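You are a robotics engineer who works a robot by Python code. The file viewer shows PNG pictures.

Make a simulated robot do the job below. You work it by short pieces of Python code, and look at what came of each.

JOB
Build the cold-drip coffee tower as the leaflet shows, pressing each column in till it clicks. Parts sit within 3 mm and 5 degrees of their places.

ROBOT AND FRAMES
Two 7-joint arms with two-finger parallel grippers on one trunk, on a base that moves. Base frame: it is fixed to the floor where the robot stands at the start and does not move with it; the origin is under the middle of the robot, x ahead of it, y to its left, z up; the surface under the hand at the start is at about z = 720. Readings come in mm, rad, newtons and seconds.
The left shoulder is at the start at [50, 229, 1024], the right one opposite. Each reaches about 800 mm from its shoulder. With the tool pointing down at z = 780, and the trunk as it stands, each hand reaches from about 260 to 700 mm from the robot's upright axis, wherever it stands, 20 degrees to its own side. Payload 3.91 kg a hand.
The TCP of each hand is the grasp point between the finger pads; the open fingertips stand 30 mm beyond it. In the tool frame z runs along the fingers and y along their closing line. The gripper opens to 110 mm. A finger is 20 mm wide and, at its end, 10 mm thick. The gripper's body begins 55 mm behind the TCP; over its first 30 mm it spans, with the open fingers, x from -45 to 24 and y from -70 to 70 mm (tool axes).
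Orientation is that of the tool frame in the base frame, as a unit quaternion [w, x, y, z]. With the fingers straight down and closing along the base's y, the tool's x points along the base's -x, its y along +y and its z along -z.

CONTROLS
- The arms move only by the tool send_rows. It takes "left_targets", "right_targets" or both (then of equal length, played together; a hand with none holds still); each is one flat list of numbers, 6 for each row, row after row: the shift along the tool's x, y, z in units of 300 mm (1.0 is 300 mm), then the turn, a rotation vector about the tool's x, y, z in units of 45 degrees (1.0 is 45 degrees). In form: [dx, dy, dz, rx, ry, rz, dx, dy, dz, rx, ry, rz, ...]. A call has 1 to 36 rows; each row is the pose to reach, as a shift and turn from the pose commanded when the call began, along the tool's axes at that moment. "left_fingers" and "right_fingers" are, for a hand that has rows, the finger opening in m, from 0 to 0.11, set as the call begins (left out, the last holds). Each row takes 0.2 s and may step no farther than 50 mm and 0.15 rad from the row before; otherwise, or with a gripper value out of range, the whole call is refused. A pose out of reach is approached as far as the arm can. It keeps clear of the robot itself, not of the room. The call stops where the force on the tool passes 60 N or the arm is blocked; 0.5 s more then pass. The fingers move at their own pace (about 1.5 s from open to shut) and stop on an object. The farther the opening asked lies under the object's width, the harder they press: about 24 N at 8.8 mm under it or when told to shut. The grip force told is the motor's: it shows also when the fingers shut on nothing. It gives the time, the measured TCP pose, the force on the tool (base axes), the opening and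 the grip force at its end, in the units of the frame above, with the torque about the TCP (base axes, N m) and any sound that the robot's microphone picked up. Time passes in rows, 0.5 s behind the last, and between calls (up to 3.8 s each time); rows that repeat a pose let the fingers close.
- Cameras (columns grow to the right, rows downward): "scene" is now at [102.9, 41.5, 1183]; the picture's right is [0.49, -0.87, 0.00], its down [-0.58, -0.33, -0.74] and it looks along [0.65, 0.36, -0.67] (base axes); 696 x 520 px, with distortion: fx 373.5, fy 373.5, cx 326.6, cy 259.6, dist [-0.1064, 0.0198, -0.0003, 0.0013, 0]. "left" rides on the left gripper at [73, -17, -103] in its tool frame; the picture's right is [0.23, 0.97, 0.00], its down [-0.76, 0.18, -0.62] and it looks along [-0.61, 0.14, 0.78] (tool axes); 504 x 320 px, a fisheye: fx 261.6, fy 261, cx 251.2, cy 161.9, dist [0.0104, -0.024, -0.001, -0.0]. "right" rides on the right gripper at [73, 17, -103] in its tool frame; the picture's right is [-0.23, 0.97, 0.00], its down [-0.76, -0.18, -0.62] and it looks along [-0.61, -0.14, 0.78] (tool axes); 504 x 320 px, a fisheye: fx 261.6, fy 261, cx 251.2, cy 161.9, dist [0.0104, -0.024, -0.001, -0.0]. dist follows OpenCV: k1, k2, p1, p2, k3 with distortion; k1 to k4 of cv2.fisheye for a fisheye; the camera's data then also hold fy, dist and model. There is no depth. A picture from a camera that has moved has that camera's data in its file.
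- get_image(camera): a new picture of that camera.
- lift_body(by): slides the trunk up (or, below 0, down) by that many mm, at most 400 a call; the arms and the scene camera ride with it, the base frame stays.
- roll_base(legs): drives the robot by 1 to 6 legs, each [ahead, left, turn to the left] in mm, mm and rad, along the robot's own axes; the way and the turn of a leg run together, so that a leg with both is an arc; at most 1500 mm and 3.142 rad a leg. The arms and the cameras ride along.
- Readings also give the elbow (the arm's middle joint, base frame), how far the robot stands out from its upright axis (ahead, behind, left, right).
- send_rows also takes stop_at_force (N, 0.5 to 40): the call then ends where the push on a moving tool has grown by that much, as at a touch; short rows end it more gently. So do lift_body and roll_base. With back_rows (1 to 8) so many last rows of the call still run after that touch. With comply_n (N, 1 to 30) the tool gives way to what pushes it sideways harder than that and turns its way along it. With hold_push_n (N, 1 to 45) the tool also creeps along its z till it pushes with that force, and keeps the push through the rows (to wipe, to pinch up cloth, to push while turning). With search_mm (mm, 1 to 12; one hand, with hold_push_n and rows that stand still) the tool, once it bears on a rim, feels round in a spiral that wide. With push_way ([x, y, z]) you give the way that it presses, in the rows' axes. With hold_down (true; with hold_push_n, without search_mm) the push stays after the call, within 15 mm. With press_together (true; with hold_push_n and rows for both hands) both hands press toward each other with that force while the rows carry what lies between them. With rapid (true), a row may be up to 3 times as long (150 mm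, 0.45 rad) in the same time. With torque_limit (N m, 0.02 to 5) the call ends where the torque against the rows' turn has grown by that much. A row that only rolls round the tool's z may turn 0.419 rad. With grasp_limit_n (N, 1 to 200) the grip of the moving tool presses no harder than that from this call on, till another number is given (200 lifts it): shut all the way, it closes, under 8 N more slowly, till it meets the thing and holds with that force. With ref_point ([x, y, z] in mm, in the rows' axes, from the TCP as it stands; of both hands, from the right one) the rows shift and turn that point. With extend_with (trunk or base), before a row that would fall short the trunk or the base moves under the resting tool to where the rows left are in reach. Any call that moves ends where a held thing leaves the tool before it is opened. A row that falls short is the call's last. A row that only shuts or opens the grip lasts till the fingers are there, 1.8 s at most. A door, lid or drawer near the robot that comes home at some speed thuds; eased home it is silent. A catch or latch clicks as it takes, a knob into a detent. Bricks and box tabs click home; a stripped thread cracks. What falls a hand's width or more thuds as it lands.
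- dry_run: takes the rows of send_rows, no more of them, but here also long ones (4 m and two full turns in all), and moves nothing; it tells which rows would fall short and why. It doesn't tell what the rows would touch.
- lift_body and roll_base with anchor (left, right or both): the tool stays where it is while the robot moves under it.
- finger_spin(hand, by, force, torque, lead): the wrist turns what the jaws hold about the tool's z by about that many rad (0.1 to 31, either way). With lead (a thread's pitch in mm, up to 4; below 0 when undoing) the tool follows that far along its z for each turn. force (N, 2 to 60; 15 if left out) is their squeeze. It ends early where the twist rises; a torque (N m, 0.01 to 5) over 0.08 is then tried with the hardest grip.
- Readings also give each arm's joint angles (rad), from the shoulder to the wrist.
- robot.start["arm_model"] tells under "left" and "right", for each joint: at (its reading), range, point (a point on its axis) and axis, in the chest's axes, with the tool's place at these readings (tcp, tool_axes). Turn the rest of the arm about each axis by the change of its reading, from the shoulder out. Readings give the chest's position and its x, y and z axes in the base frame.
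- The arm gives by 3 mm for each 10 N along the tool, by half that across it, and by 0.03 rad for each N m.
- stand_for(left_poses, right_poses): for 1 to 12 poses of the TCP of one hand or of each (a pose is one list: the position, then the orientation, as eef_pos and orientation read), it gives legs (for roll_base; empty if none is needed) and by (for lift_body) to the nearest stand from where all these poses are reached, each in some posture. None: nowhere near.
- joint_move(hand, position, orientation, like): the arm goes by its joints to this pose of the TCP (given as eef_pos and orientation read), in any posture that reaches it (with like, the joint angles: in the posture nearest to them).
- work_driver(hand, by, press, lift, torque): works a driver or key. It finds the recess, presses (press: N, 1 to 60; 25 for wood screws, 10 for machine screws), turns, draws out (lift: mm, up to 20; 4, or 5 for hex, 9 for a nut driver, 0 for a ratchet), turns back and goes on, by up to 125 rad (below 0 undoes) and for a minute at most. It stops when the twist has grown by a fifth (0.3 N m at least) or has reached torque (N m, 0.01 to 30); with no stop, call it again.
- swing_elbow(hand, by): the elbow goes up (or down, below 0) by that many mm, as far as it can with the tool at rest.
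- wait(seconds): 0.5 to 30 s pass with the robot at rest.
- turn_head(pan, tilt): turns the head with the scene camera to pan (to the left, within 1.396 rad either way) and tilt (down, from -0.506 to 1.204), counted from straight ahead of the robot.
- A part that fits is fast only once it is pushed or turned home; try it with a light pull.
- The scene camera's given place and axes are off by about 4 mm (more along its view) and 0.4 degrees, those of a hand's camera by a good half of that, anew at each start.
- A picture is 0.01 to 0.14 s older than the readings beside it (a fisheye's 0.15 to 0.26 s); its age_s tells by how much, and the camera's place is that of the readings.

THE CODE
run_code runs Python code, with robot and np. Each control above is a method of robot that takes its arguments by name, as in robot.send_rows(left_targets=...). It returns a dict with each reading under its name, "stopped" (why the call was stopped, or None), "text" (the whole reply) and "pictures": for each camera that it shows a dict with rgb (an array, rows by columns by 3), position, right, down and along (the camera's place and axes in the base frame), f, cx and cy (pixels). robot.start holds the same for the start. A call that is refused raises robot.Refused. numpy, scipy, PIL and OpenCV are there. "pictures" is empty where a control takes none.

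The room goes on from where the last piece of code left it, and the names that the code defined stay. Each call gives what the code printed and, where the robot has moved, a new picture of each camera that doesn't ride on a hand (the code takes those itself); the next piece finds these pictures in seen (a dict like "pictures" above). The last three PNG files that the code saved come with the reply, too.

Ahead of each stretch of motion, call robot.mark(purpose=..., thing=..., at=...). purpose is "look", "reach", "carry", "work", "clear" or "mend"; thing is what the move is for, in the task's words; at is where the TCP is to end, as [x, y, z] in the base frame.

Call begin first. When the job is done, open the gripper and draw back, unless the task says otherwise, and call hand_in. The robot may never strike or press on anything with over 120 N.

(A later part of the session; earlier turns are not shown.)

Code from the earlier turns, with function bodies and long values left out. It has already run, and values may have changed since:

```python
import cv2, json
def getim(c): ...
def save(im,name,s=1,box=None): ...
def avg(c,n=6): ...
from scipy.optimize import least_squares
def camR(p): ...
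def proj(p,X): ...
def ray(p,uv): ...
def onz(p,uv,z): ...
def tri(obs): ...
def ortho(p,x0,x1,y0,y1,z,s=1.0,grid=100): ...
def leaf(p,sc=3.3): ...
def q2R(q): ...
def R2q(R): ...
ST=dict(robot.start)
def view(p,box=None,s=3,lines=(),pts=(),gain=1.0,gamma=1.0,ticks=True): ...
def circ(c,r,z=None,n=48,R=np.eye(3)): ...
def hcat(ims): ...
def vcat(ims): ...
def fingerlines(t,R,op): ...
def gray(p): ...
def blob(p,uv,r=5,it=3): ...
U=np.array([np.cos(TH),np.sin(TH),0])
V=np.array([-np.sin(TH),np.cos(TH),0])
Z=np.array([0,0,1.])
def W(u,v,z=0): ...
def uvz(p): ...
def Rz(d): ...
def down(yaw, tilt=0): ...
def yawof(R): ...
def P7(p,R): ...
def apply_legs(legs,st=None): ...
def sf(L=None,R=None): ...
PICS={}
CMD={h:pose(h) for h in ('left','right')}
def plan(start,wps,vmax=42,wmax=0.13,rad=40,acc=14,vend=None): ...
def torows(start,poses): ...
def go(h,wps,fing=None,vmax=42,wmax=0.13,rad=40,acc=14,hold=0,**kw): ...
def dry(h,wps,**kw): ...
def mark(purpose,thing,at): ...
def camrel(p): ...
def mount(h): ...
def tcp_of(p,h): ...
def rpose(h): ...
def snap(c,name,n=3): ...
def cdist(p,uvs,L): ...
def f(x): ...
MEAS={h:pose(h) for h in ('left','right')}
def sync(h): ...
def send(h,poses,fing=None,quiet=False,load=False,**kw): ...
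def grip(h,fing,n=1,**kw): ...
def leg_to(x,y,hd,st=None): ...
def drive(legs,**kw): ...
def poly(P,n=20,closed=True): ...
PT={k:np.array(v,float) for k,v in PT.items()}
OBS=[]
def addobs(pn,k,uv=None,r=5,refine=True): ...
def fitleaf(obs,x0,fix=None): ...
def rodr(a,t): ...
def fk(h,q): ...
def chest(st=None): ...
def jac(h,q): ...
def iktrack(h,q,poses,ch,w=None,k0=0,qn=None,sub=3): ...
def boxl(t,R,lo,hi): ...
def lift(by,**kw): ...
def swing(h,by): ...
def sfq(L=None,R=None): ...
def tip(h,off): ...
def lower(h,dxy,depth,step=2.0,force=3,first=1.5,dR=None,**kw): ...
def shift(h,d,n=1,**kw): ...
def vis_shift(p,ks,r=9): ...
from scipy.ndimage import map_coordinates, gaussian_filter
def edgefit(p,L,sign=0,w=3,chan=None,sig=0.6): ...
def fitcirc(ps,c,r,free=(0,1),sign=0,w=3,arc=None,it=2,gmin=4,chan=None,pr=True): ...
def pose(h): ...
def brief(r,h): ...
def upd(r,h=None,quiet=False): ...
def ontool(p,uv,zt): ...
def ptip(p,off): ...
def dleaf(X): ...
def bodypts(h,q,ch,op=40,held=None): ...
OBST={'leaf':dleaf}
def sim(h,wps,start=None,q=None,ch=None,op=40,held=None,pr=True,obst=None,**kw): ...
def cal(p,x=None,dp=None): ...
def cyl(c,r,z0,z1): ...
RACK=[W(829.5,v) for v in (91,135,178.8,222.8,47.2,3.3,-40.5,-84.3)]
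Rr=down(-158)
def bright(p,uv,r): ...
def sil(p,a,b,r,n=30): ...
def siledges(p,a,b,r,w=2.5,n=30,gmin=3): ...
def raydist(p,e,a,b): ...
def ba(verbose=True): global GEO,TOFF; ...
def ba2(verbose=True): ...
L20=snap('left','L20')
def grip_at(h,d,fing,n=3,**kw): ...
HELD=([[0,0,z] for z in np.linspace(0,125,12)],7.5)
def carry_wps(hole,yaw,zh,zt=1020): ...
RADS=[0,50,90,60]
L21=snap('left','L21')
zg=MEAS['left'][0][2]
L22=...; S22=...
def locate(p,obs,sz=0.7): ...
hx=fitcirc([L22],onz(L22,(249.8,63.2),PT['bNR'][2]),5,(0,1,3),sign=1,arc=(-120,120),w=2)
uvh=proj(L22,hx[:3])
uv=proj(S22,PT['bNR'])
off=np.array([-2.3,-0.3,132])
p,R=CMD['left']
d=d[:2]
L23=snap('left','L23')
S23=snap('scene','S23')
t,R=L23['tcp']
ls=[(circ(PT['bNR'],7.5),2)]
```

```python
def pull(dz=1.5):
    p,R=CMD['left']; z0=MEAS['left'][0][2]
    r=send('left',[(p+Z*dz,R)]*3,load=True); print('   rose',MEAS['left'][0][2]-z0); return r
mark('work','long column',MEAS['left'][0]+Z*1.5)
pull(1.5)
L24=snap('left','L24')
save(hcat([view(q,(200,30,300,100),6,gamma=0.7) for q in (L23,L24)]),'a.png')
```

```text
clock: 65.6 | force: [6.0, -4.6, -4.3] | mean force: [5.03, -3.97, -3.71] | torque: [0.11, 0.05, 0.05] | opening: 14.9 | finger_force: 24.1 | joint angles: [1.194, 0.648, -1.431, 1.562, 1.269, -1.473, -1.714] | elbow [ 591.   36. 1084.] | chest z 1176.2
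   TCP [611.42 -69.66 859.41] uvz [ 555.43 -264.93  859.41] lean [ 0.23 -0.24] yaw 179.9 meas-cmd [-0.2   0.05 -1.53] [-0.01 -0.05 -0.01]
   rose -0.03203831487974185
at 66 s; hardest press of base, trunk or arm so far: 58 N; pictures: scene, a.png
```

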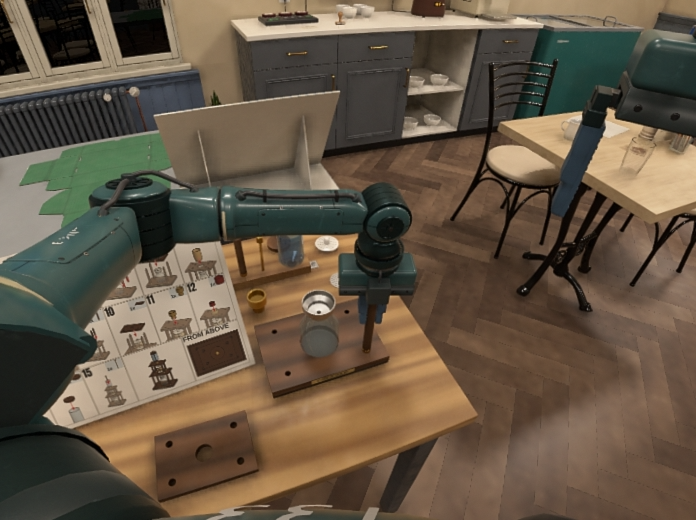

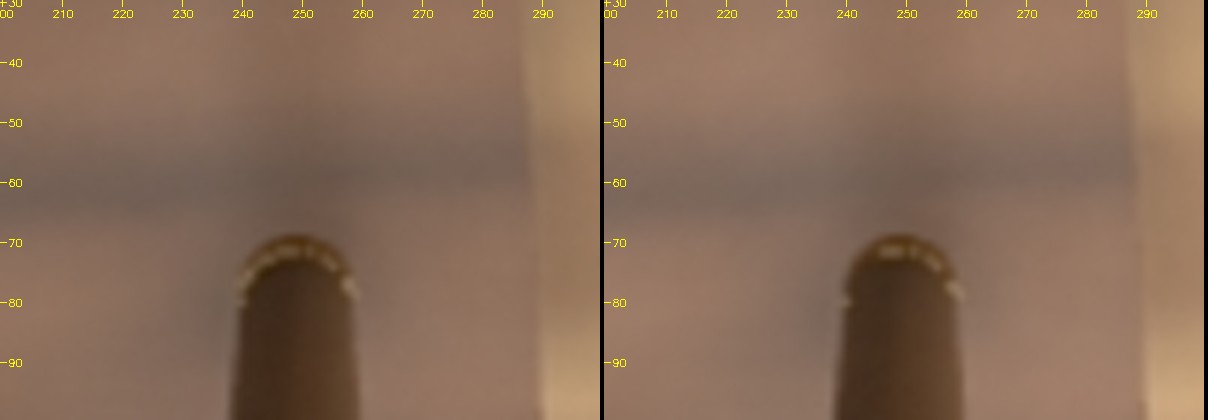

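```python
def coloff(p,zb,x0=0,y0=0,pr=True):
    """offset (tool x,y) of an upright column whose ferrule ends zb below the TCP"""
    t,R=p['tcp']; x,y=x0,y0
    for it in range(3):
        a=t+R@[x,y,45]; b=t+R@[x,y,zb-10]
        E=siledges(p,a,b,7.5,w=5 if it==0 else 2.5)
        # front edge of the wood where it meets the ferrule
        c=t+R@[x,y,zb-FERR]; dcam=R.T@(p['position']-c); a0=np.arctan2(dcam[1],dcam[0])
        L=circ(c,7.5,n=72,R=R@Rz(np.degrees(a0)-180))[:-1]
        q=proj(p,L); e,g=edgefit2(p,L,np.arange(26,47),+1,4 if it==0 else 2,chan=(0.6,0.6,0))
        def f(v):
            a=t+R@[v[0],v[1],45]; b=t+R@[v[0],v[1],zb-10]
            return np.r_[np.concatenate([raydist(p,k,a,b)-7.5 for k in E]),cdist(p,e,circ(t+R@[v[0],v[1],zb-FERR],7.5,n=72,R=R))]
        s=least_squares(f,[x,y],loss='cauchy',f_scale=0.5); x,y=s.x
    if pr: print('coloff',s.x,'med res',np.median(np.abs(s.fun)).round(2),len(s.fun))
    return np.array([x,y])
def edgefit2(p,L,idx,sign,w,chan=None,sig=0.6):
    im=np.asarray(p['rgb'],np.float32); q=proj(p,L); n=q-q.mean(0); n/=np.linalg.norm(n,axis=1,keepdims=True); q=q[idx]; n=n[idx]
    s=np.arange(-w,w+0.01,0.1); pts=q[:,None]+s[None,:,None]*n[:,None]
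    pr=np.stack([map_coordinates(gaussian_filter(im[...,c],sig),[pts[...,1],pts[...,0]],order=3,mode='nearest') for c in range(3)],-1)
    g=np.gradient(pr,axis=1)*10; g=sign*(g.mean(2) if chan is None else g@np.array(chan))
    i=g.argmax(1); k=np.arange(len(q)); ok=(i>0)&(i<len(s)-1)
    return pts[k,i][ok],g[k,i][ok]
FERR=9
for q in (L20,L21,L22,L23): coloff(q,115.5)
OBST['cNR']=cyl(PT['bNR'],7.5,744,901)
def back_wps(c,zg,zt=975):
    p=CMD['left'][0]
    return [(np.r_[p[:2],p[2]+78],CMD['left'][1]),np.r_[p[:2],max(zt,p[2]+115)],W(815,-150,zt),(np.r_[c[:2],zt],Rr),(np.r_[c[:2],zg],Rr)]
RADB=[0,35,90,35]
RACK=[W(826,v) for v in (91.5,135.3,179.2,223,47.6,3.8,-40.1,-84)]
wp=back_wps(RACK[1],856); sim('left',wp,op=34,rad=RADB)
mark('clear','long column',MEAS['left'][0]+Z*80)
grip('left',34)
mark('reach','long column',RACK[1]+Z*856)
go('left',wp,rad=RADB,hold=1)
def showcol(p,o,zb,extra=()):
    t,R=p['tcp']; return view(p,(200,45,300,135),8,[circ(t+R@[o[0],o[1],z],7.5,R=R) for z in (zb-FERR,45)]+list(extra),gamma=0.7)
L25=snap('left','L25'); S25=snap('scene','S25'); o=coloff(L25,MEAS['left'][0][2]-741)
save(hcat([showcol(L25,o,MEAS['left'][0][2]-741),view(S25,(250,250,410,400),4.5,[np.array([PT['bNR'],PT['bNR']+Z*156])])]),'a.png')
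```

```text
coloff [-3.54 -0.85] med res 0.23 81
coloff [-3.04  0.08] med res 0.14 81
coloff [ 0.24 -0.79] med res 0.14 77
coloff [ 0.05 -0.93] med res 0.13 78
21 rows; q [ 1.07  1.42 -1.43  1.11  1.67 -1.22 -2.57] margin [1.56 1.05 1.13 0.88 1.19 0.33 0.43] err 0.0 elbow [ 571.  258. 1147.] 
     {'neck-rack1': (38, 20), 'body-leaf': (38, 17), 'body-rack1': (14, 20), 'body-rack2': (14, 20), 'body-rack3': (28, 20), 'body-cNR': (24, 0), 'fing-carafe': (22, 0), 'fing-rack1': (5, 18), 'fing-rack2': (2, 20), 'fing-cNR': (5, 0)}
clock: 67.0 | force: [0.3, -0.4, 0.1] | mean force: [0.25, -0.26, 0.31] | torque: [0.03, -0.01, 0.0] | opening: 33.9 | finger_force: 0.1 | joint angles: [1.194, 0.644, -1.431, 1.555, 1.269, -1.475, -1.717] | elbow [ 591.   32. 1082.] | chest z 1174.9
   TCP [611.49 -69.91 859.35] uvz [ 555.42 -265.19  859.35] lean [ 0.15 -0.14] yaw 179.9 meas-cmd [-0.13 -0.2  -1.6 ] [ 0.09  0.03 -0.02]
clock: 71.6 | force: [-0.5, -0.1, -1.1] | torque: [-0.01, 0.05, 0.01] | opening: 33.9 | finger_force: 0.0 | joint angles: [0.988, 1.421, -1.337, 1.11, 1.655, -1.223, -2.576] | elbow [ 569.  259. 1147.] | chest z 1176.9
   TCP [737.62 397.26 856.11] uvz [826.77 135.47 856.11] lean [ 0.14 -0.18] yaw -158.2 meas-cmd [0.67 0.41 0.11] [-0.18 -0.14 -0.2 ]
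coloff [-0.23  1.04] med res 0.19 81
at 72 s; hardest press of base, trunk or arm so far: 58 N; pictures: scene, a.png
```

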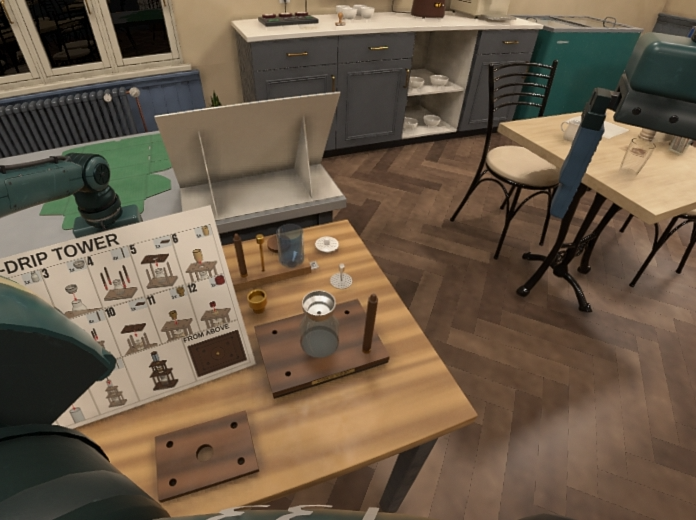

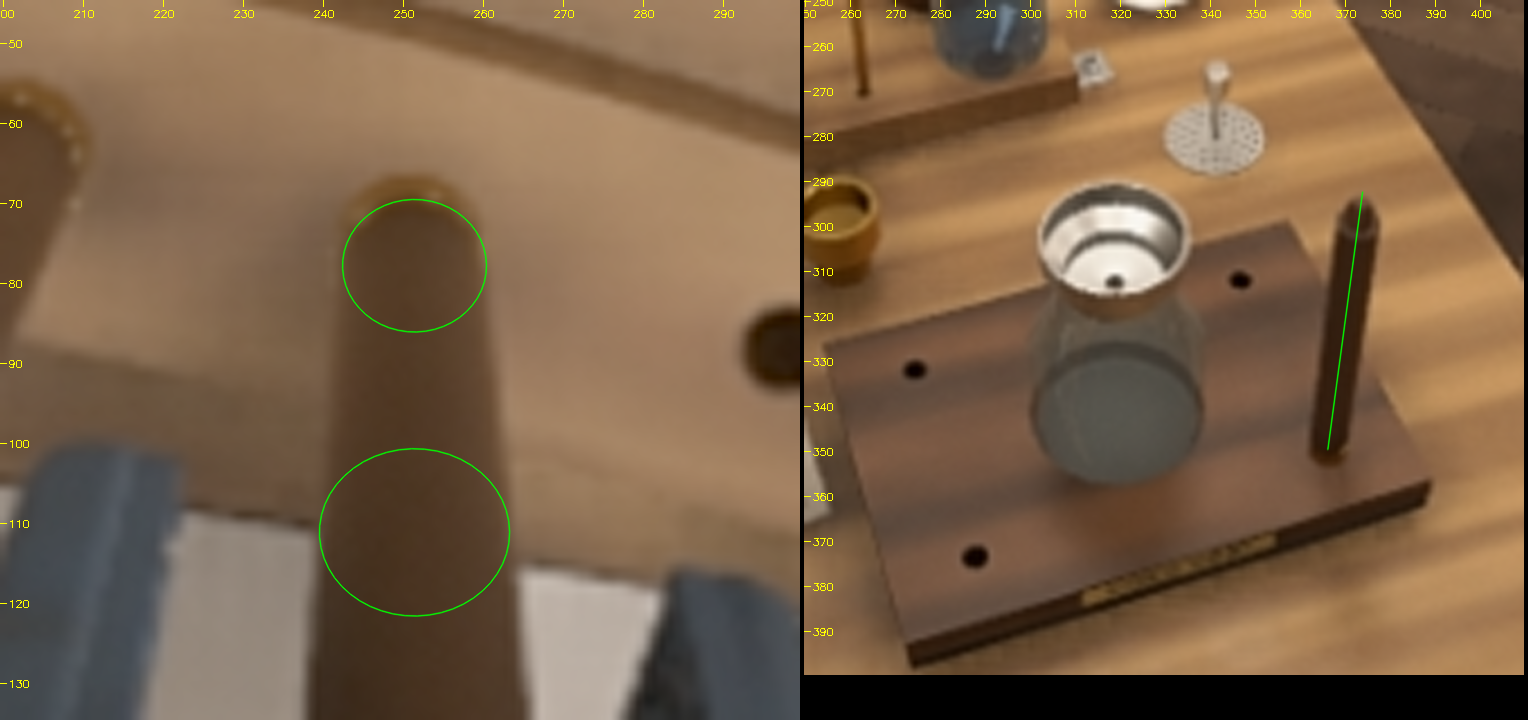

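```python
def take_col(i,o,hole,yaw,zt=1020,rackz=741,hov=10,name='long column',via=None):
    global COFF,ZB
    OBST.pop('rack%d'%i,None)
    grip_at('left',MEAS['left'][1]@[o[0],o[1],0],0)
    g=snap('left','Lg'); ZB=MEAS['left'][0][2]-rackz; COFF=coloff(g,ZB); print('ZB',ZB)
    assert 12<ST['left_opening']<17
    wp=carry_wps(hole,yaw,hole[2]+ZB+16.5+hov,zt)
    if via is not None: wp[2]=via
    sim('left',wp+[wp[-1][0]-Z*(16.5+hov)],op=15,held=([[0,0,z] for z in np.linspace(0,ZB+10,12)],7.5),rad=RADS+[0])
    mark('carry',name,np.r_[hole[:2],hole[2]+ZB])
    go('left',wp,rad=RADS,hold=1)
    return g
def aim_col(hole,g=None,r=5):
    p=snap('left','Lh'); s=snap('scene','Sh'); t,R=p['tcp']
    hx=fitcirc([p],hole,r,(0,1),sign=1,arc=(-100,100),w=4,it=3)
    d=hx[:3]-ptip(p,[COFF[0],COFF[1],ZB+16.5]); print('hole seen - known',hx[:3]-hole,'delta',d)
    ls=[circ(t+R@[COFF[0],COFF[1],ZB-FERR],7.5,R=R),(circ(hx[:3],r),2)]; uv=proj(s,hole)
    ims=[view(p,(225,45,275,125),8,ls,gamma=0.7),view(s,(uv[0]-25,uv[1]-45,uv[0]+25,uv[1]+15),10,ls,gamma=0.7)]
    if g is not None:
        t,R=g['tcp']; ims=[view(g,(225,45,275,125),8,[circ(t+R@[COFF[0],COFF[1],ZB-FERR],7.5,R=R)],gamma=0.7)]+ims
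    save(hcat(ims),'a.png'); return d
g=take_col(1,o,PT['bFR'],-180); d=aim_col(PT['bFR'],g)
```

```text
clock: 72.3 | force: [0.3, -0.1, 0.6] | mean force: [-0.1, -0.22, 0.1] | torque: [-0.01, 0.0, 0.03] | opening: 15.3 | finger_force: 24.4 | joint angles: [0.99, 1.421, -1.337, 1.119, 1.642, -1.225, -2.562] | elbow [ 573.  260. 1148.] | chest z 1176.9
   TCP [736.73 396.66 855.85] uvz [825.73 135.19 855.85] lean [0.22 0.4 ] yaw -158.2 meas-cmd [-0.73  0.65 -0.2 ] [ 0.49 -0.15 -0.15]
coloff [ 2.46 -0.68] med res 0.13 81
ZB 114.85270822080588
21 rows; q [ 1.15  0.62 -1.26  1.23  1.23 -1.51 -2.05] margin [1.54 1.02 1.24 0.98 1.22 0.2  0.42] err 0.0 elbow [ 587.   30. 1075.] 
     {'body-leaf': (38, 2), 'body-rack2': (23, 0), 'body-rack3': (34, 0), 'body-cNR': (40, 20), 'fing-carafe': (35, 19), 'fing-rack2': (12, 1), 'held-rack2': (30, 3), 'held-rack4': (30, 6), 'held-rack5': (30, 7), 'held-rack6': (30, 8), 'held-rack7': (30, 9)}
clock: 76.9 | force: [-0.2, 0.3, -0.8] | torque: [0.01, 0.01, 0.0] | opening: 15.2 | finger_force: 24.7 | joint angles: [1.213, 0.651, -1.309, 1.285, 1.288, -1.531, -2.018] | elbow [ 594.   34. 1092.] | chest z 1176.2
   TCP [697.22 -36.77 884.46] uvz [ 647.26 -261.76  884.46] lean [0.07 0.06] yaw 179.9 meas-cmd [-2.25  0.84 -1.16] [ 0.06 -0.07 -0.12]
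circle [698.98 -37.78 744.28   5.  ] n 40 med res 0.11
hole seen - known [-0.49 -0.17  0.  ] delta [-1.29 -1.14 -9.01]
at 77 s; hardest press of base, trunk or arm so far: 58 N; pictures: scene, a.png
```

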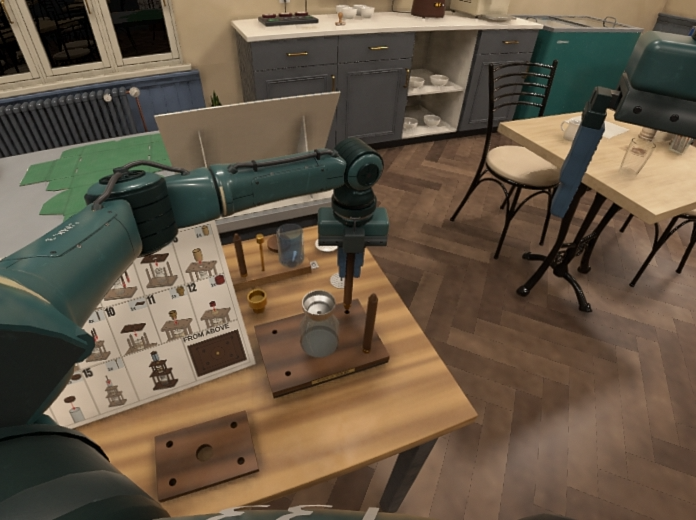

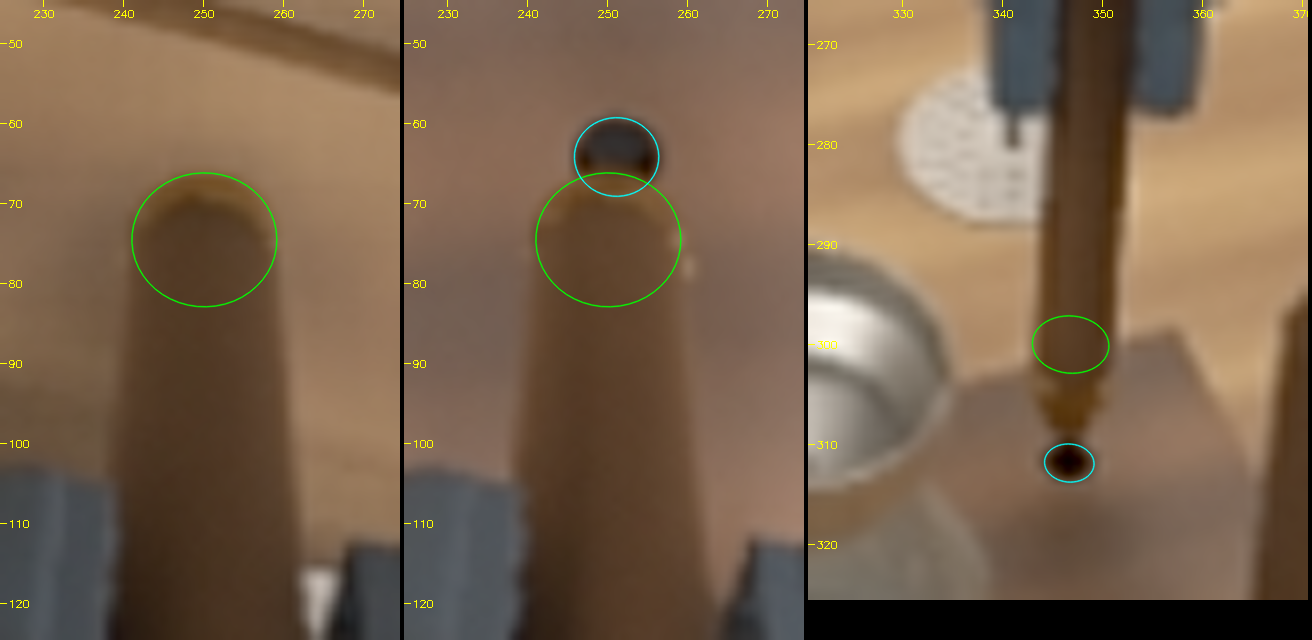

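```python
FERR=0
def coloff(p,zb,x0=0,y0=0,pr=True):
    t,R=p['tcp']; x,y=x0,y0
    for it in range(3):
        a=t+R@[x,y,42]; b=t+R@[x,y,zb-10]
        E=siledges(p,a,b,7.5,w=5 if it==0 else 2.5)
        c=t+R@[x,y,zb]; dcam=R.T@(p['position']-c); a0=np.arctan2(dcam[1],dcam[0])
        L=circ(c,7.5,n=72,R=R@Rz(np.degrees(a0)-180))[:-1]
        e,g=edgefit2(p,L,np.arange(24,49),+1,5 if it==0 else 2,chan=(0,0,1))
        def f(v):
            a=t+R@[v[0],v[1],42]; b=t+R@[v[0],v[1],zb-10]
            return np.r_[np.concatenate([raydist(p,k,a,b)-7.5 for k in E]),cdist(p,e,circ(t+R@[v[0],v[1],zb],7.5,n=72,R=R))]
        s=least_squares(f,[x,y],loss='cauchy',f_scale=0.5); x,y=s.x
    if pr: print('coloff',s.x,'med res',np.median(np.abs(s.fun)).round(2),len(s.fun))
    return np.array([x,y])
for q in (L20,L21,L22,L23,L25): coloff(q,115.3)
COFF=coloff(g,ZB); coloff(PICS['Lh'],ZB)
d=aim_col(PT['bFR'],g)
def press_col(d,hole,force=7):
    p,R=CMD['left']; gap=-d[2]; d=d[:2]
    r=send('left',[(p+np.r_[d,-2],R),(p+np.r_[d,-5],R)]+[(p+np.r_[d,-z],R) for z in np.arange(8,gap+16.5+7,2.5)],stop_at_force=force)
    h=tip('left',[0,0,ZB])[2]-hole[2]; print('shoulder over plate',h)
    return ('snap' in r['text'] or 'click' in r['text']) and h<2
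assert abs(COFF[0]+0.5)<0.7
mark('work','long column',np.r_[PT['bFR'][:2],744+ZB])
if press_col(d,PT['bFR']): pull(1.5)
```

```text
coloff [-2.89 -0.97] med res 0.17 85
coloff [-2.47 -0.05] med res 0.14 85
coloff [-2.43 -0.14] med res 0.28 82
coloff [-2.71 -0.29] med res 0.17 81
coloff [-0.34  1.01] med res 0.19 84
coloff [-0.18  0.03] med res 0.15 85
coloff [ 0.35 -0.29] med res 0.23 79
circle [698.99 -37.79 744.28   5.  ] n 40 med res 0.1
hole seen - known [-0.48 -0.18  0.  ] delta [ 1.35 -0.45 -9.  ]
clock: 80.0 | force: [-0.4, 1.5, 0.9] | torque: [-0.01, -0.11, 0.0] | opening: 15.2 | finger_force: 23.9 | joint angles: [1.197, 0.635, -1.353, 1.244, 1.288, -1.466, -2.03] | heard: snap | stopped in row 12 (left hand): the force on the tool changed by as much as was asked; the commanded pose now lies on the row's line, as far along as the tool got | elbow [ 591.   31. 1086.] | chest z 1176.3
   TCP [698.27 -38.44 858.23] uvz [ 647.71 -263.68  858.23] lean [0.28 0.09] yaw 180.0 meas-cmd [-1.8  -0.66  3.49] [ 0.07 -0.25 -0.  ]
shoulder over plate -0.8963371236949342
clock: 80.7 | force: [3.1, 0.6, -2.0] | mean force: [1.77, -0.3, -1.69] | torque: [-0.04, -0.17, 0.04] | opening: 15.2 | finger_force: 24.0 | joint angles: [1.197, 0.639, -1.353, 1.251, 1.286, -1.466, -2.025] | elbow [ 590.   31. 1084.] | chest z 1176.3
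   TCP [698.07 -38.41 858.26] uvz [ 647.53 -263.59  858.26] lean [0.39 0.07] yaw 180.0 meas-cmd [-0.2   0.03 -1.47] [-0.02 -0.11  0.01]
   rose 0.03405058754003676
at 81 s; hardest press of base, trunk or arm so far: 58 N; pictures: scene, a.png
```

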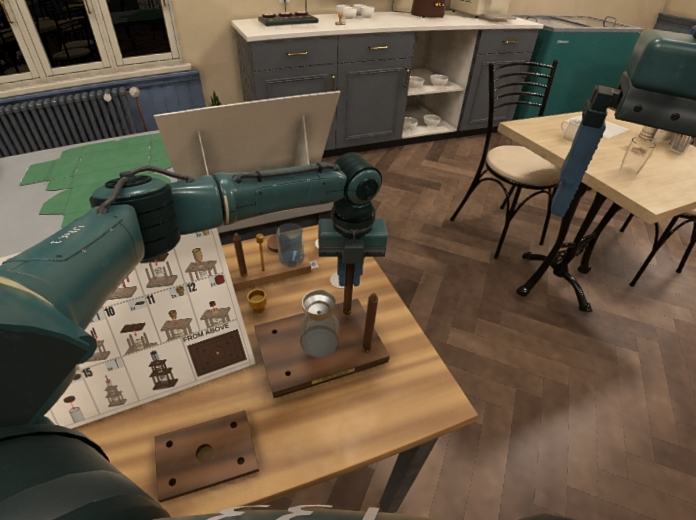

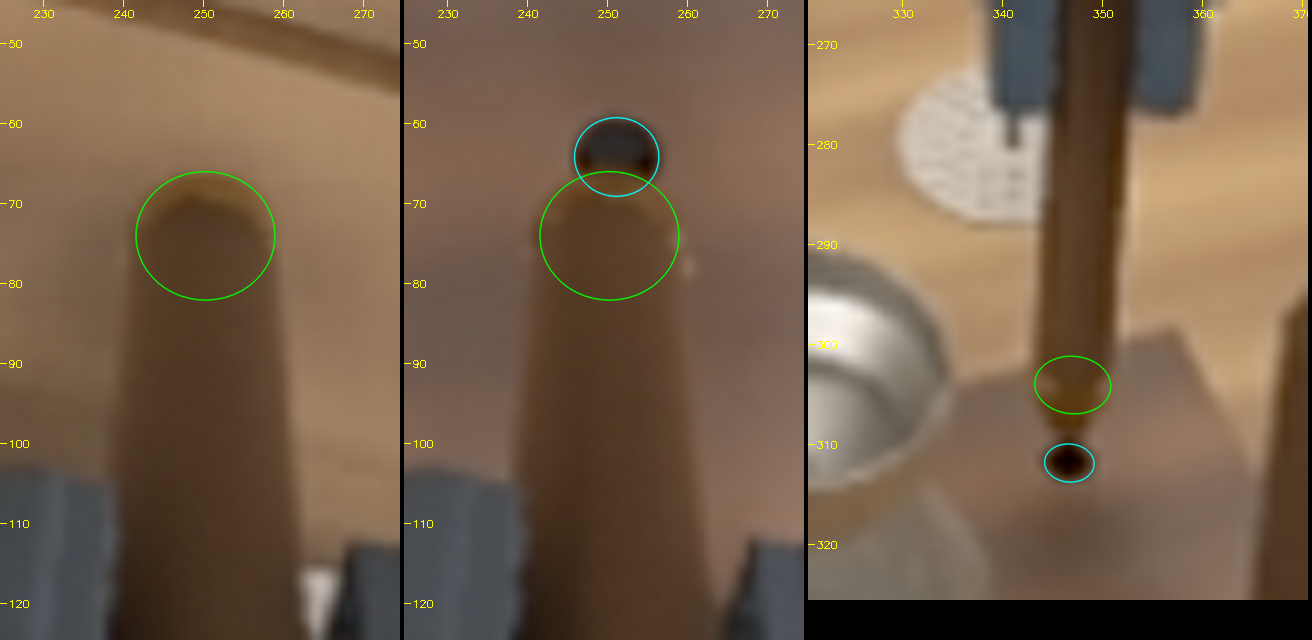

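```python
def next_col(i,zg,name='long column',rackz=741,wp=None,rad=None):
    wp=back_wps(RACK[i],zg) if wp is None else wp; rad=RADB if rad is None else rad
    sim('left',wp,op=28,rad=rad)
    mark('clear',name,MEAS['left'][0]+Z*80)
    grip('left',28)
    mark('reach',name,RACK[i]+Z*zg)
    r=go('left',wp,rad=rad,hold=1); assert not r['stopped']
    p=snap('left','Lr'); o=coloff(p,MEAS['left'][0][2]-rackz); save(showcol(p,o,MEAS['left'][0][2]-rackz),'b.png')
    assert np.abs(o).max()<3.5
    return o
OBST['cFR']=cyl(PT['bFR'],7.5,744,899)
Rr=down(-160)
o=next_col(2,856)
g=take_col(2,o,PT['bNL'],-180); d=aim_col(PT['bNL'],g)
```

```text
21 rows; q [ 1.02  1.48 -1.43  1.08  1.73 -1.19 -2.71] margin [1.58 0.99 1.14 1.   1.13 0.32 0.3 ] err 0.0 elbow [ 562.  275. 1154.] 
     {'neck-rack2': (38, 20), 'body-leaf': (41, 19), 'body-rack2': (14, 20), 'body-rack3': (14, 20), 'body-cNR': (43, 0), 'body-cFR': (24, 0), 'fing-carafe': (32, 0), 'fing-rack2': (2, 17), 'fing-rack3': (4, 17), 'fing-cFR': (2, 2)}
clock: 81.3 | force: [0.1, 0.2, -0.4] | mean force: [1.17, 0.17, -1.11] | torque: [-0.01, 0.03, 0.01] | opening: 28.3 | finger_force: 0.0 | joint angles: [1.199, 0.637, -1.351, 1.248, 1.293, -1.471, -2.028] | elbow [ 590.   31. 1084.] | chest z 1176.4
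   TCP [697.13 -38.06 860.41] uvz [ 646.76 -262.95  860.41] lean [-0.15  0.02] yaw 180.0 meas-cmd [-1.13  0.38  0.68] [-0.07  0.43  0.02]
clock: 85.9 | force: [-0.1, 0.6, 0.2] | torque: [-0.01, 0.01, -0.02] | opening: 28.3 | finger_force: 0.1 | joint angles: [0.963, 1.477, -1.361, 1.07, 1.721, -1.21, -2.716] | elbow [ 562.  271. 1154.] | chest z 1176.7
   TCP [722.43 439.17 855.98] uvz [826.05 180.04 855.98] lean [-0.62  0.09] yaw -160.1 meas-cmd [-0.22  0.81 -0.02] [ 0.08  0.62 -0.09]
coloff [0.81 1.79] med res 0.08 84
clock: 86.6 | force: [-0.5, 0.7, -0.7] | mean force: [-0.54, 0.16, 0.5] | torque: [0.01, 0.0, -0.01] | opening: 15.4 | finger_force: 23.8 | joint angles: [0.965, 1.478, -1.36, 1.073, 1.717, -1.204, -2.71] | elbow [ 563.  276. 1152.] | chest z 1176.6
   TCP [724.54 437.37 858.1 ] uvz [827.46 177.65 858.1 ] lean [-0.19  0.07] yaw -160.0 meas-cmd [0.63 0.02 2.11] [ 0.03 -0.12  0.01]
coloff [-1.4  -0.14] med res 0.16 85
ZB 117.10042523022344
23 rows; q [ 0.94  1.1  -1.25  2.04  1.21 -1.47 -1.71] margin [1.57 1.   1.21 0.39 1.16 0.19 0.3 ] err 0.0 elbow [ 591.  182. 1089.] 
     {'body-leaf': (41, 2), 'body-rack3': (23, 0), 'fing-carafe': (35, 22), 'fing-rack3': (12, 0), 'held-carafe': (42, 16), 'held-rack3': (30, 3), 'held-rack4': (27, 7), 'held-rack5': (28, 8), 'held-rack6': (28, 9), 'held-rack7': (28, 10)}
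clock: 91.7 | force: [0.1, 0.4, -0.2] | torque: [-0.01, 0.02, 0.0] | opening: 15.3 | finger_force: 23.9 | joint angles: [1.052, 1.129, -1.304, 2.077, 1.276, -1.496, -1.688] | elbow [ 597.  183. 1107.] | chest z 1176.4
   TCP [559.52  72.76 887.48] uvz [ 552.72 -113.37  887.48] lean [0.36 0.08] yaw -179.9 meas-cmd [ 0.29  0.48 -0.39] [ 0.08 -0.36  0.1 ]
circle [559.4   73.08 744.27   5.  ] n 40 med res 0.09
hole seen - known [0.17 0.8  0.  ] delta [-0.38 -0.15 -9.99]
at 92 s; hardest press of base, trunk or arm so far: 58 N; pictures: scene, b.png, a.png
```

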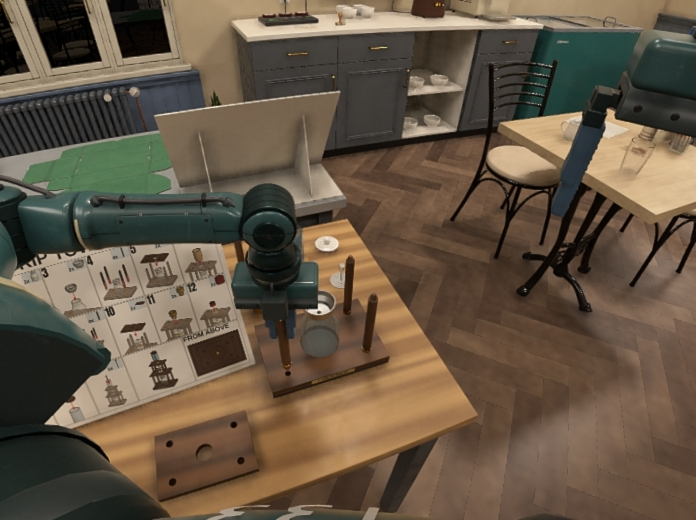

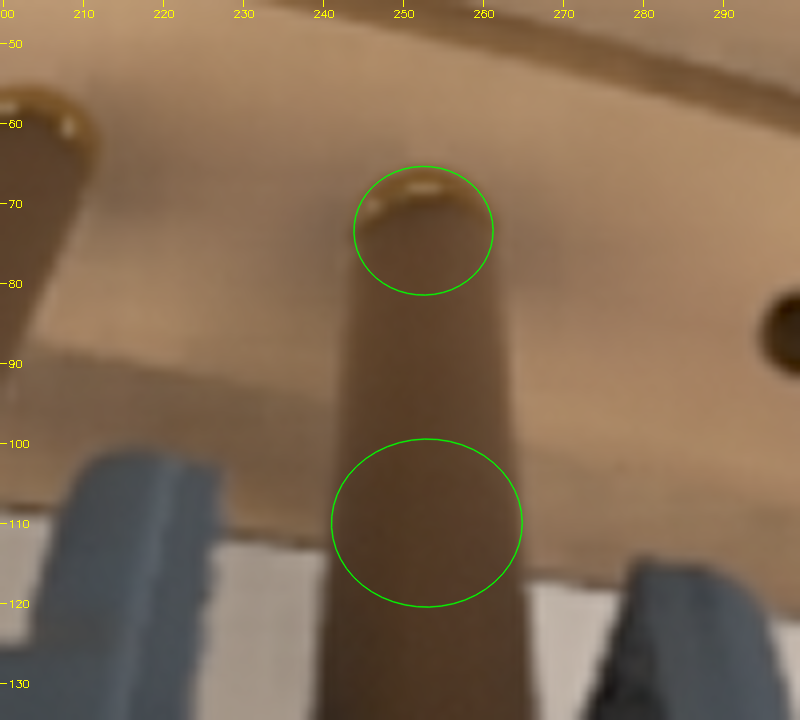

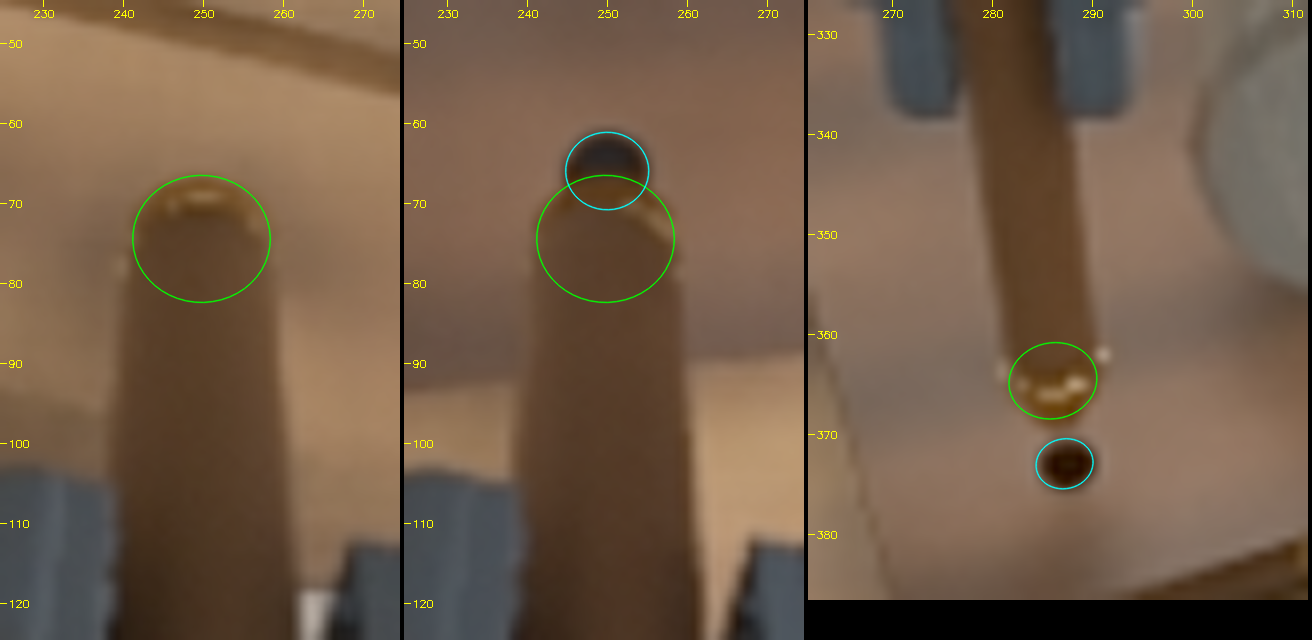

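```python
mark('work','long column',np.r_[PT['bNL'][:2],744+ZB])
assert press_col(d,PT['bNL'])
pull(1.8)
assert ST['left_mean force'][2]<-1
OBST['cNL']=cyl(PT['bNL'],7.5,744,899)
p=CMD['left'][0]
wp=[(p+Z*78,CMD['left'][1]),p+Z*115,W(790,-125,975),(np.r_[RACK[3][:2],975],Rr),(np.r_[RACK[3][:2],856],Rr)]
wp=back_wps(RACK[3],856)
o=next_col(3,856,wp=wp)
del OBST['rack3']
for yaw in (-190,-205):
    wp=carry_wps(PT['bFL'],yaw,886); sim('left',wp+[wp[-1][0]-Z*28],op=28,held=HELD,rad=RADS+[0])
```

```text
clock: 94.9 | force: [0.1, 1.2, 0.4] | torque: [-0.04, -0.02, -0.02] | opening: 15.3 | finger_force: 24.4 | joint angles: [1.0, 1.11, -1.33, 2.033, 1.229, -1.44, -1.702] | heard: snap | stopped in row 13 (left hand): the force on the tool changed by as much as was asked; the commanded pose now lies on the row's line, as far along as the tool got | elbow [ 592.  182. 1094.] | chest z 1176.4
   TCP [561.39  72.52 859.34] uvz [ 554.42 -114.2   859.34] lean [-0.05  0.07] yaw -179.9 meas-cmd [2.44 0.24 4.6 ] [0.05 0.17 0.03]
shoulder over plate -2.0289040536268885
clock: 96.3 | force: [-0.4, -1.2, -0.7] | mean force: [-0.08, -0.33, -2.41] | torque: [0.0, -0.01, 0.01] | opening: 15.3 | finger_force: 23.5 | joint angles: [1.004, 1.112, -1.326, 2.035, 1.234, -1.443, -1.703] | heard: pop | elbow [ 593.  180. 1097.] | chest z 1176.4
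   TCP [560.6   72.18 862.07] uvz [ 553.56 -114.27  862.07] lean [-0.16  0.01] yaw -179.9 meas-cmd [-0.79 -0.35  0.93] [-0.07  0.11  0.06]
   rose 2.730661014487623
23 rows; q [ 0.95  1.53 -1.42  1.02  1.81 -1.17 -2.83] margin [1.63 0.93 1.15 0.4  1.06 0.32 0.17] err 0.0 elbow [ 555.  286. 1160.] 
     {'neck-rack3': (38, 22), 'body-rack3': (14, 22), 'body-cNL': (25, 0), 'fing-carafe': (30, 0), 'fing-rack3': (3, 22), 'fing-cNL': (2, 0)}
clock: 97.4 | force: [-0.2, 0.7, 0.3] | mean force: [0.2, 0.11, -0.23] | torque: [-0.01, 0.0, 0.0] | opening: 28.0 | finger_force: 0.0 | joint angles: [1.005, 1.112, -1.325, 2.037, 1.236, -1.447, -1.703] | elbow [ 593.  180. 1097.] | chest z 1176.4
   TCP [559.99  72.68 863.21] uvz [ 553.15 -113.6   863.21] lean [-0.1   0.14] yaw -179.9 meas-cmd [-1.4   0.16  2.07] [ 0.06  0.05 -0.  ]
clock: 102.4 | force: [0.3, -0.3, -0.2] | torque: [0.01, 0.0, -0.01] | opening: 28.0 | finger_force: 0.0 | joint angles: [0.873, 1.538, -1.342, 1.04, 1.801, -1.159, -2.819] | elbow [ 555.  289. 1159.] | chest z 1176.6
   TCP [706.85 478.9  855.88] uvz [824.26 222.68 855.88] lean [0.02 0.09] yaw -160.0 meas-cmd [-1.55 -0.87 -0.12] [ 0.09 -0.02  0.03]
coloff [2.01 0.58] med res 0.14 85
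22 rows; q [ 0.89  1.08 -1.09  1.72  1.25 -1.48 -2.21] margin [1.62 0.92 1.24 0.7  1.07 0.15 0.17] err 0.0 elbow [ 589.  180. 1082.] 
     {'body-leaf': (24, 21), 'body-cNL': (35, 21), 'fing-leaf': (24, 21), 'fing-carafe': (20, 21), 'held-leaf': (44, 21), 'held-carafe': (44, 17), 'held-rack4': (30, 8), 'held-rack5': (30, 9), 'held-rack6': (31, 10), 'held-rack7': (32, 11)}
22 rows; q [ 0.89  1.08 -1.1   1.72  1.25 -1.47 -2.47] margin [1.62 0.92 1.24 0.7  1.07 0.15 0.12] err 0.0 elbow [ 590.  180. 1083.] 
     {'body-leaf': (26, 21), 'body-cNL': (23, 21), 'fing-leaf': (27, 21), 'fing-carafe': (20, 20), 'held-leaf': (44, 21), 'held-carafe': (44, 17), 'held-rack4': (30, 8), 'held-rack5': (30, 9), 'held-rack6': (31, 10), 'held-rack7': (32, 11)}
at 102 s; hardest press of base, trunk or arm so far: 58 N; pictures: scene, b.png
```

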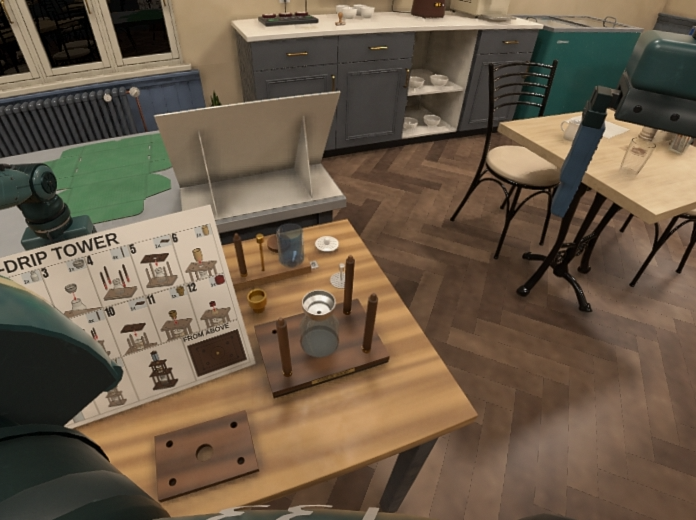

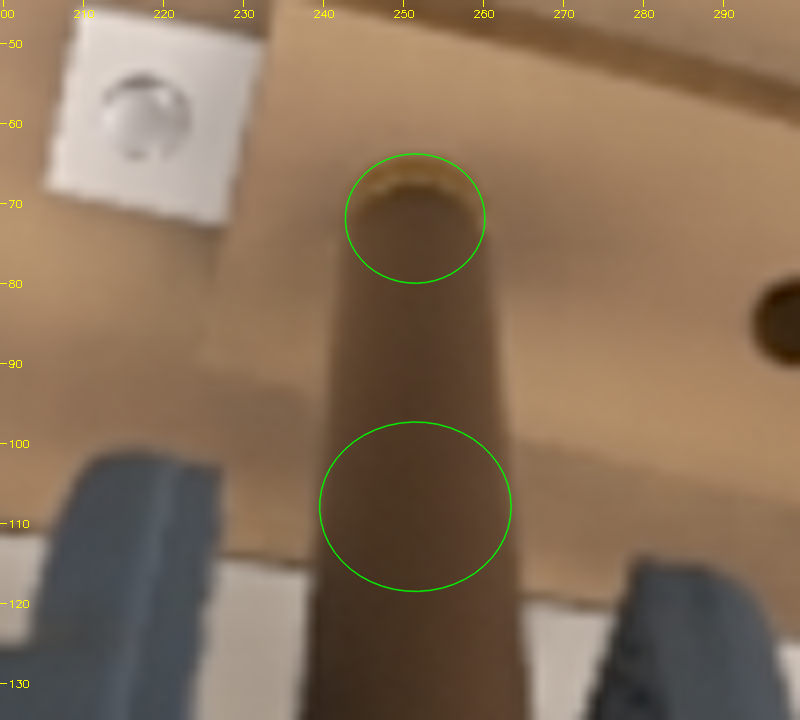

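```python
g=take_col(3,o,PT['bFL'],-185); d=aim_col(PT['bFL'],g)
def pull(force=3.5):
    p,R=CMD['left']; z0=MEAS['left'][0][2]
    r=send('left',[(p+Z*z,R) for z in (0.9,1.5,2.0,2.5,3.0,3.5,4.0,4.5)],stop_at_force=force); dz=MEAS['left'][0][2]-z0
    ok=bool(r['stopped']) and 'pop' not in r['text'] and dz<2.5; print('   rose',dz,'holds' if ok else 'FREED'); return ok
assert np.abs(d[:2]).max()<4
mark('work','long column',np.r_[PT['bFL'][:2],744+ZB])
if press_col(d,PT['bFL'],force=9): ok=pull()
```

```text
clock: 103.1 | force: [-0.9, 0.4, 0.3] | mean force: [-0.52, 0.31, 0.44] | torque: [0.0, 0.07, 0.01] | opening: 15.2 | finger_force: 23.5 | joint angles: [0.878, 1.529, -1.337, 1.025, 1.796, -1.169, -2.826] | elbow [ 556.  286. 1158.] | chest z 1176.6
   TCP [709.71 479.25 856.15] uvz [827.08 222.08 856.15] lean [-0.06  0.16] yaw -160.0 meas-cmd [ 0.   -0.23  0.2 ] [ 0.12  0.07 -0.04]
coloff [-0.08 -0.09] med res 0.16 85
ZB 115.14512784163708
22 rows; q [ 0.89  1.08 -1.1   1.72  1.25 -1.48 -2.12] margin [1.61 0.93 1.24 0.71 1.08 0.15 0.18] err 0.0 elbow [ 589.  180. 1083.] 
     {'body-leaf': (23, 21), 'body-cNL': (38, 21), 'fing-leaf': (30, 21), 'fing-carafe': (26, 20), 'held-leaf': (44, 21), 'held-carafe': (44, 17), 'held-rack4': (30, 8), 'held-rack5': (30, 9), 'held-rack6': (31, 10), 'held-rack7': (32, 11)}
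clock: 107.7 | force: [-0.5, -0.3, 0.2] | torque: [-0.03, 0.02, 0.01] | opening: 15.1 | finger_force: 24.3 | joint angles: [1.004, 1.124, -1.166, 1.775, 1.316, -1.506, -2.094] | elbow [ 595.  186. 1100.] | chest z 1176.1
   TCP [647.12 103.73 887.32] uvz [ 645.64 -112.6   887.32] lean [0.07 0.05] yaw 175.1 meas-cmd [-2.7  -0.35  1.51] [ 0.05 -0.07  0.09]
circle [649.67 102.33 744.16   5.  ] n 40 med res 0.1
hole seen - known [-0.16 -1.74  0.  ] delta [  2.32   0.07 -11.63]
clock: 110.2 | force: [0.2, 0.0, 1.1] | torque: [0.02, -0.01, 0.02] | opening: 15.1 | finger_force: 24.3 | joint angles: [0.977, 1.107, -1.176, 1.737, 1.293, -1.47, -2.112] | stopped in row 10 (left hand): the force on the tool changed by as much as was asked; the commanded pose now lies on the row's line, as far along as the tool got | elbow [ 594.  180. 1093.] | chest z 1176.0
   TCP [651.54 104.14 869.97] uvz [ 649.95 -113.66  869.97] lean [0.16 0.03] yaw 175.1 meas-cmd [ 0.3   0.11 16.66] [ 0.01 -0.13  0.03]
shoulder over plate 10.661500123358678
at 110 s; hardest press of base, trunk or arm so far: 58 N; pictures: scene, a.png
```

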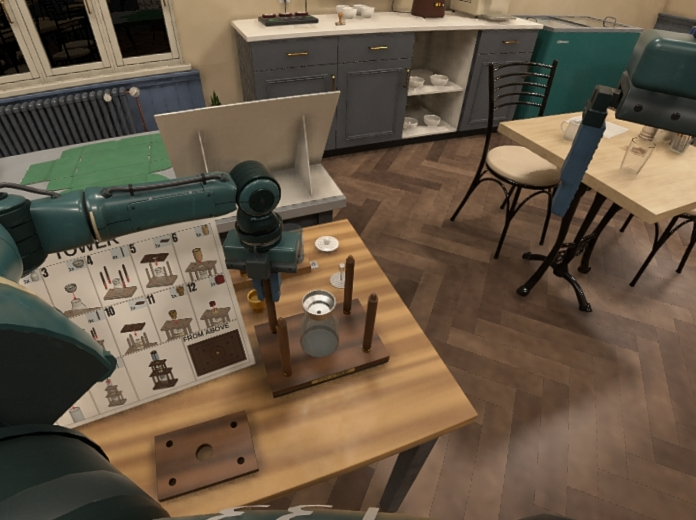

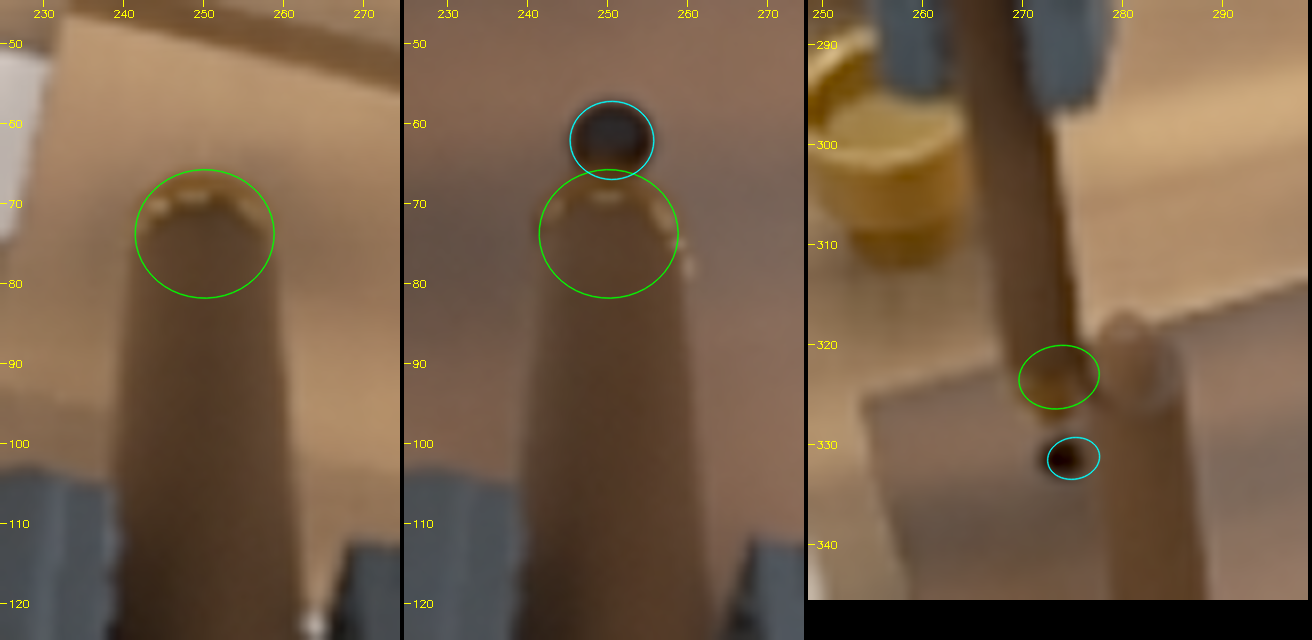

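```python
def patch(p,c,half,s=2.0):
    a=np.arange(-half,half+1e-6,1/s); X,Y=np.meshgrid(a,a,indexing='ij')
    uv=proj(p,np.stack([X+c[0],Y+c[1],np.full_like(X,c[2])],-1)).astype(np.float32)
    return cv2.remap(np.asarray(p['rgb'],np.float32),uv[...,0],uv[...,1],cv2.INTER_CUBIC)
def match(p0,p1,c,half=10,sr=6,s=4.0):
    """where the thing seen at c in p0 is seen in p1 (shift in mm)"""
    A=patch(p0,c,half,s); B=patch(p1,c,half+sr,s)
    m=cv2.matchTemplate(B,A,cv2.TM_CCOEFF_NORMED); i,j=np.unravel_index(m.argmax(),m.shape)
    return np.array([i,j])/s-sr,m.max()
Lh=PICS['Lh']; Ln=snap('left','Ln')
hx=fitcirc([Lh],PT['bFL'],5,(0,1),sign=1,arc=(-100,100),w=4,it=3)
corner=PT['bFL']+U*27+V*35
sh,mx=match(Lh,Ln,corner); print(sh,mx, match(Lh,Ln,W(735,-107,754),20))
print('hole - tip',hx[:2]+sh-ptip(Ln,[COFF[0],COFF[1],ZB+11])[:2],coloff(Ln,ZB))
save(vcat([view(q,(130,0,370,130),4,pts=[corner]) for q in (Lh,Ln)]),'a.png')
```

```text
circle [649.67 102.33 744.16   5.  ] n 40 med res 0.1
[0.   0.75] 0.98902225 (array([5.  , 5.25]), np.float32(0.9924277))
coloff [-0.19  0.3 ] med res 0.29 85
hole - tip [-2.29 -0.34] [-0.19  0.3 ]
at 110 s; hardest press of base, trunk or arm so far: 58 N; pictures: a.png
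```

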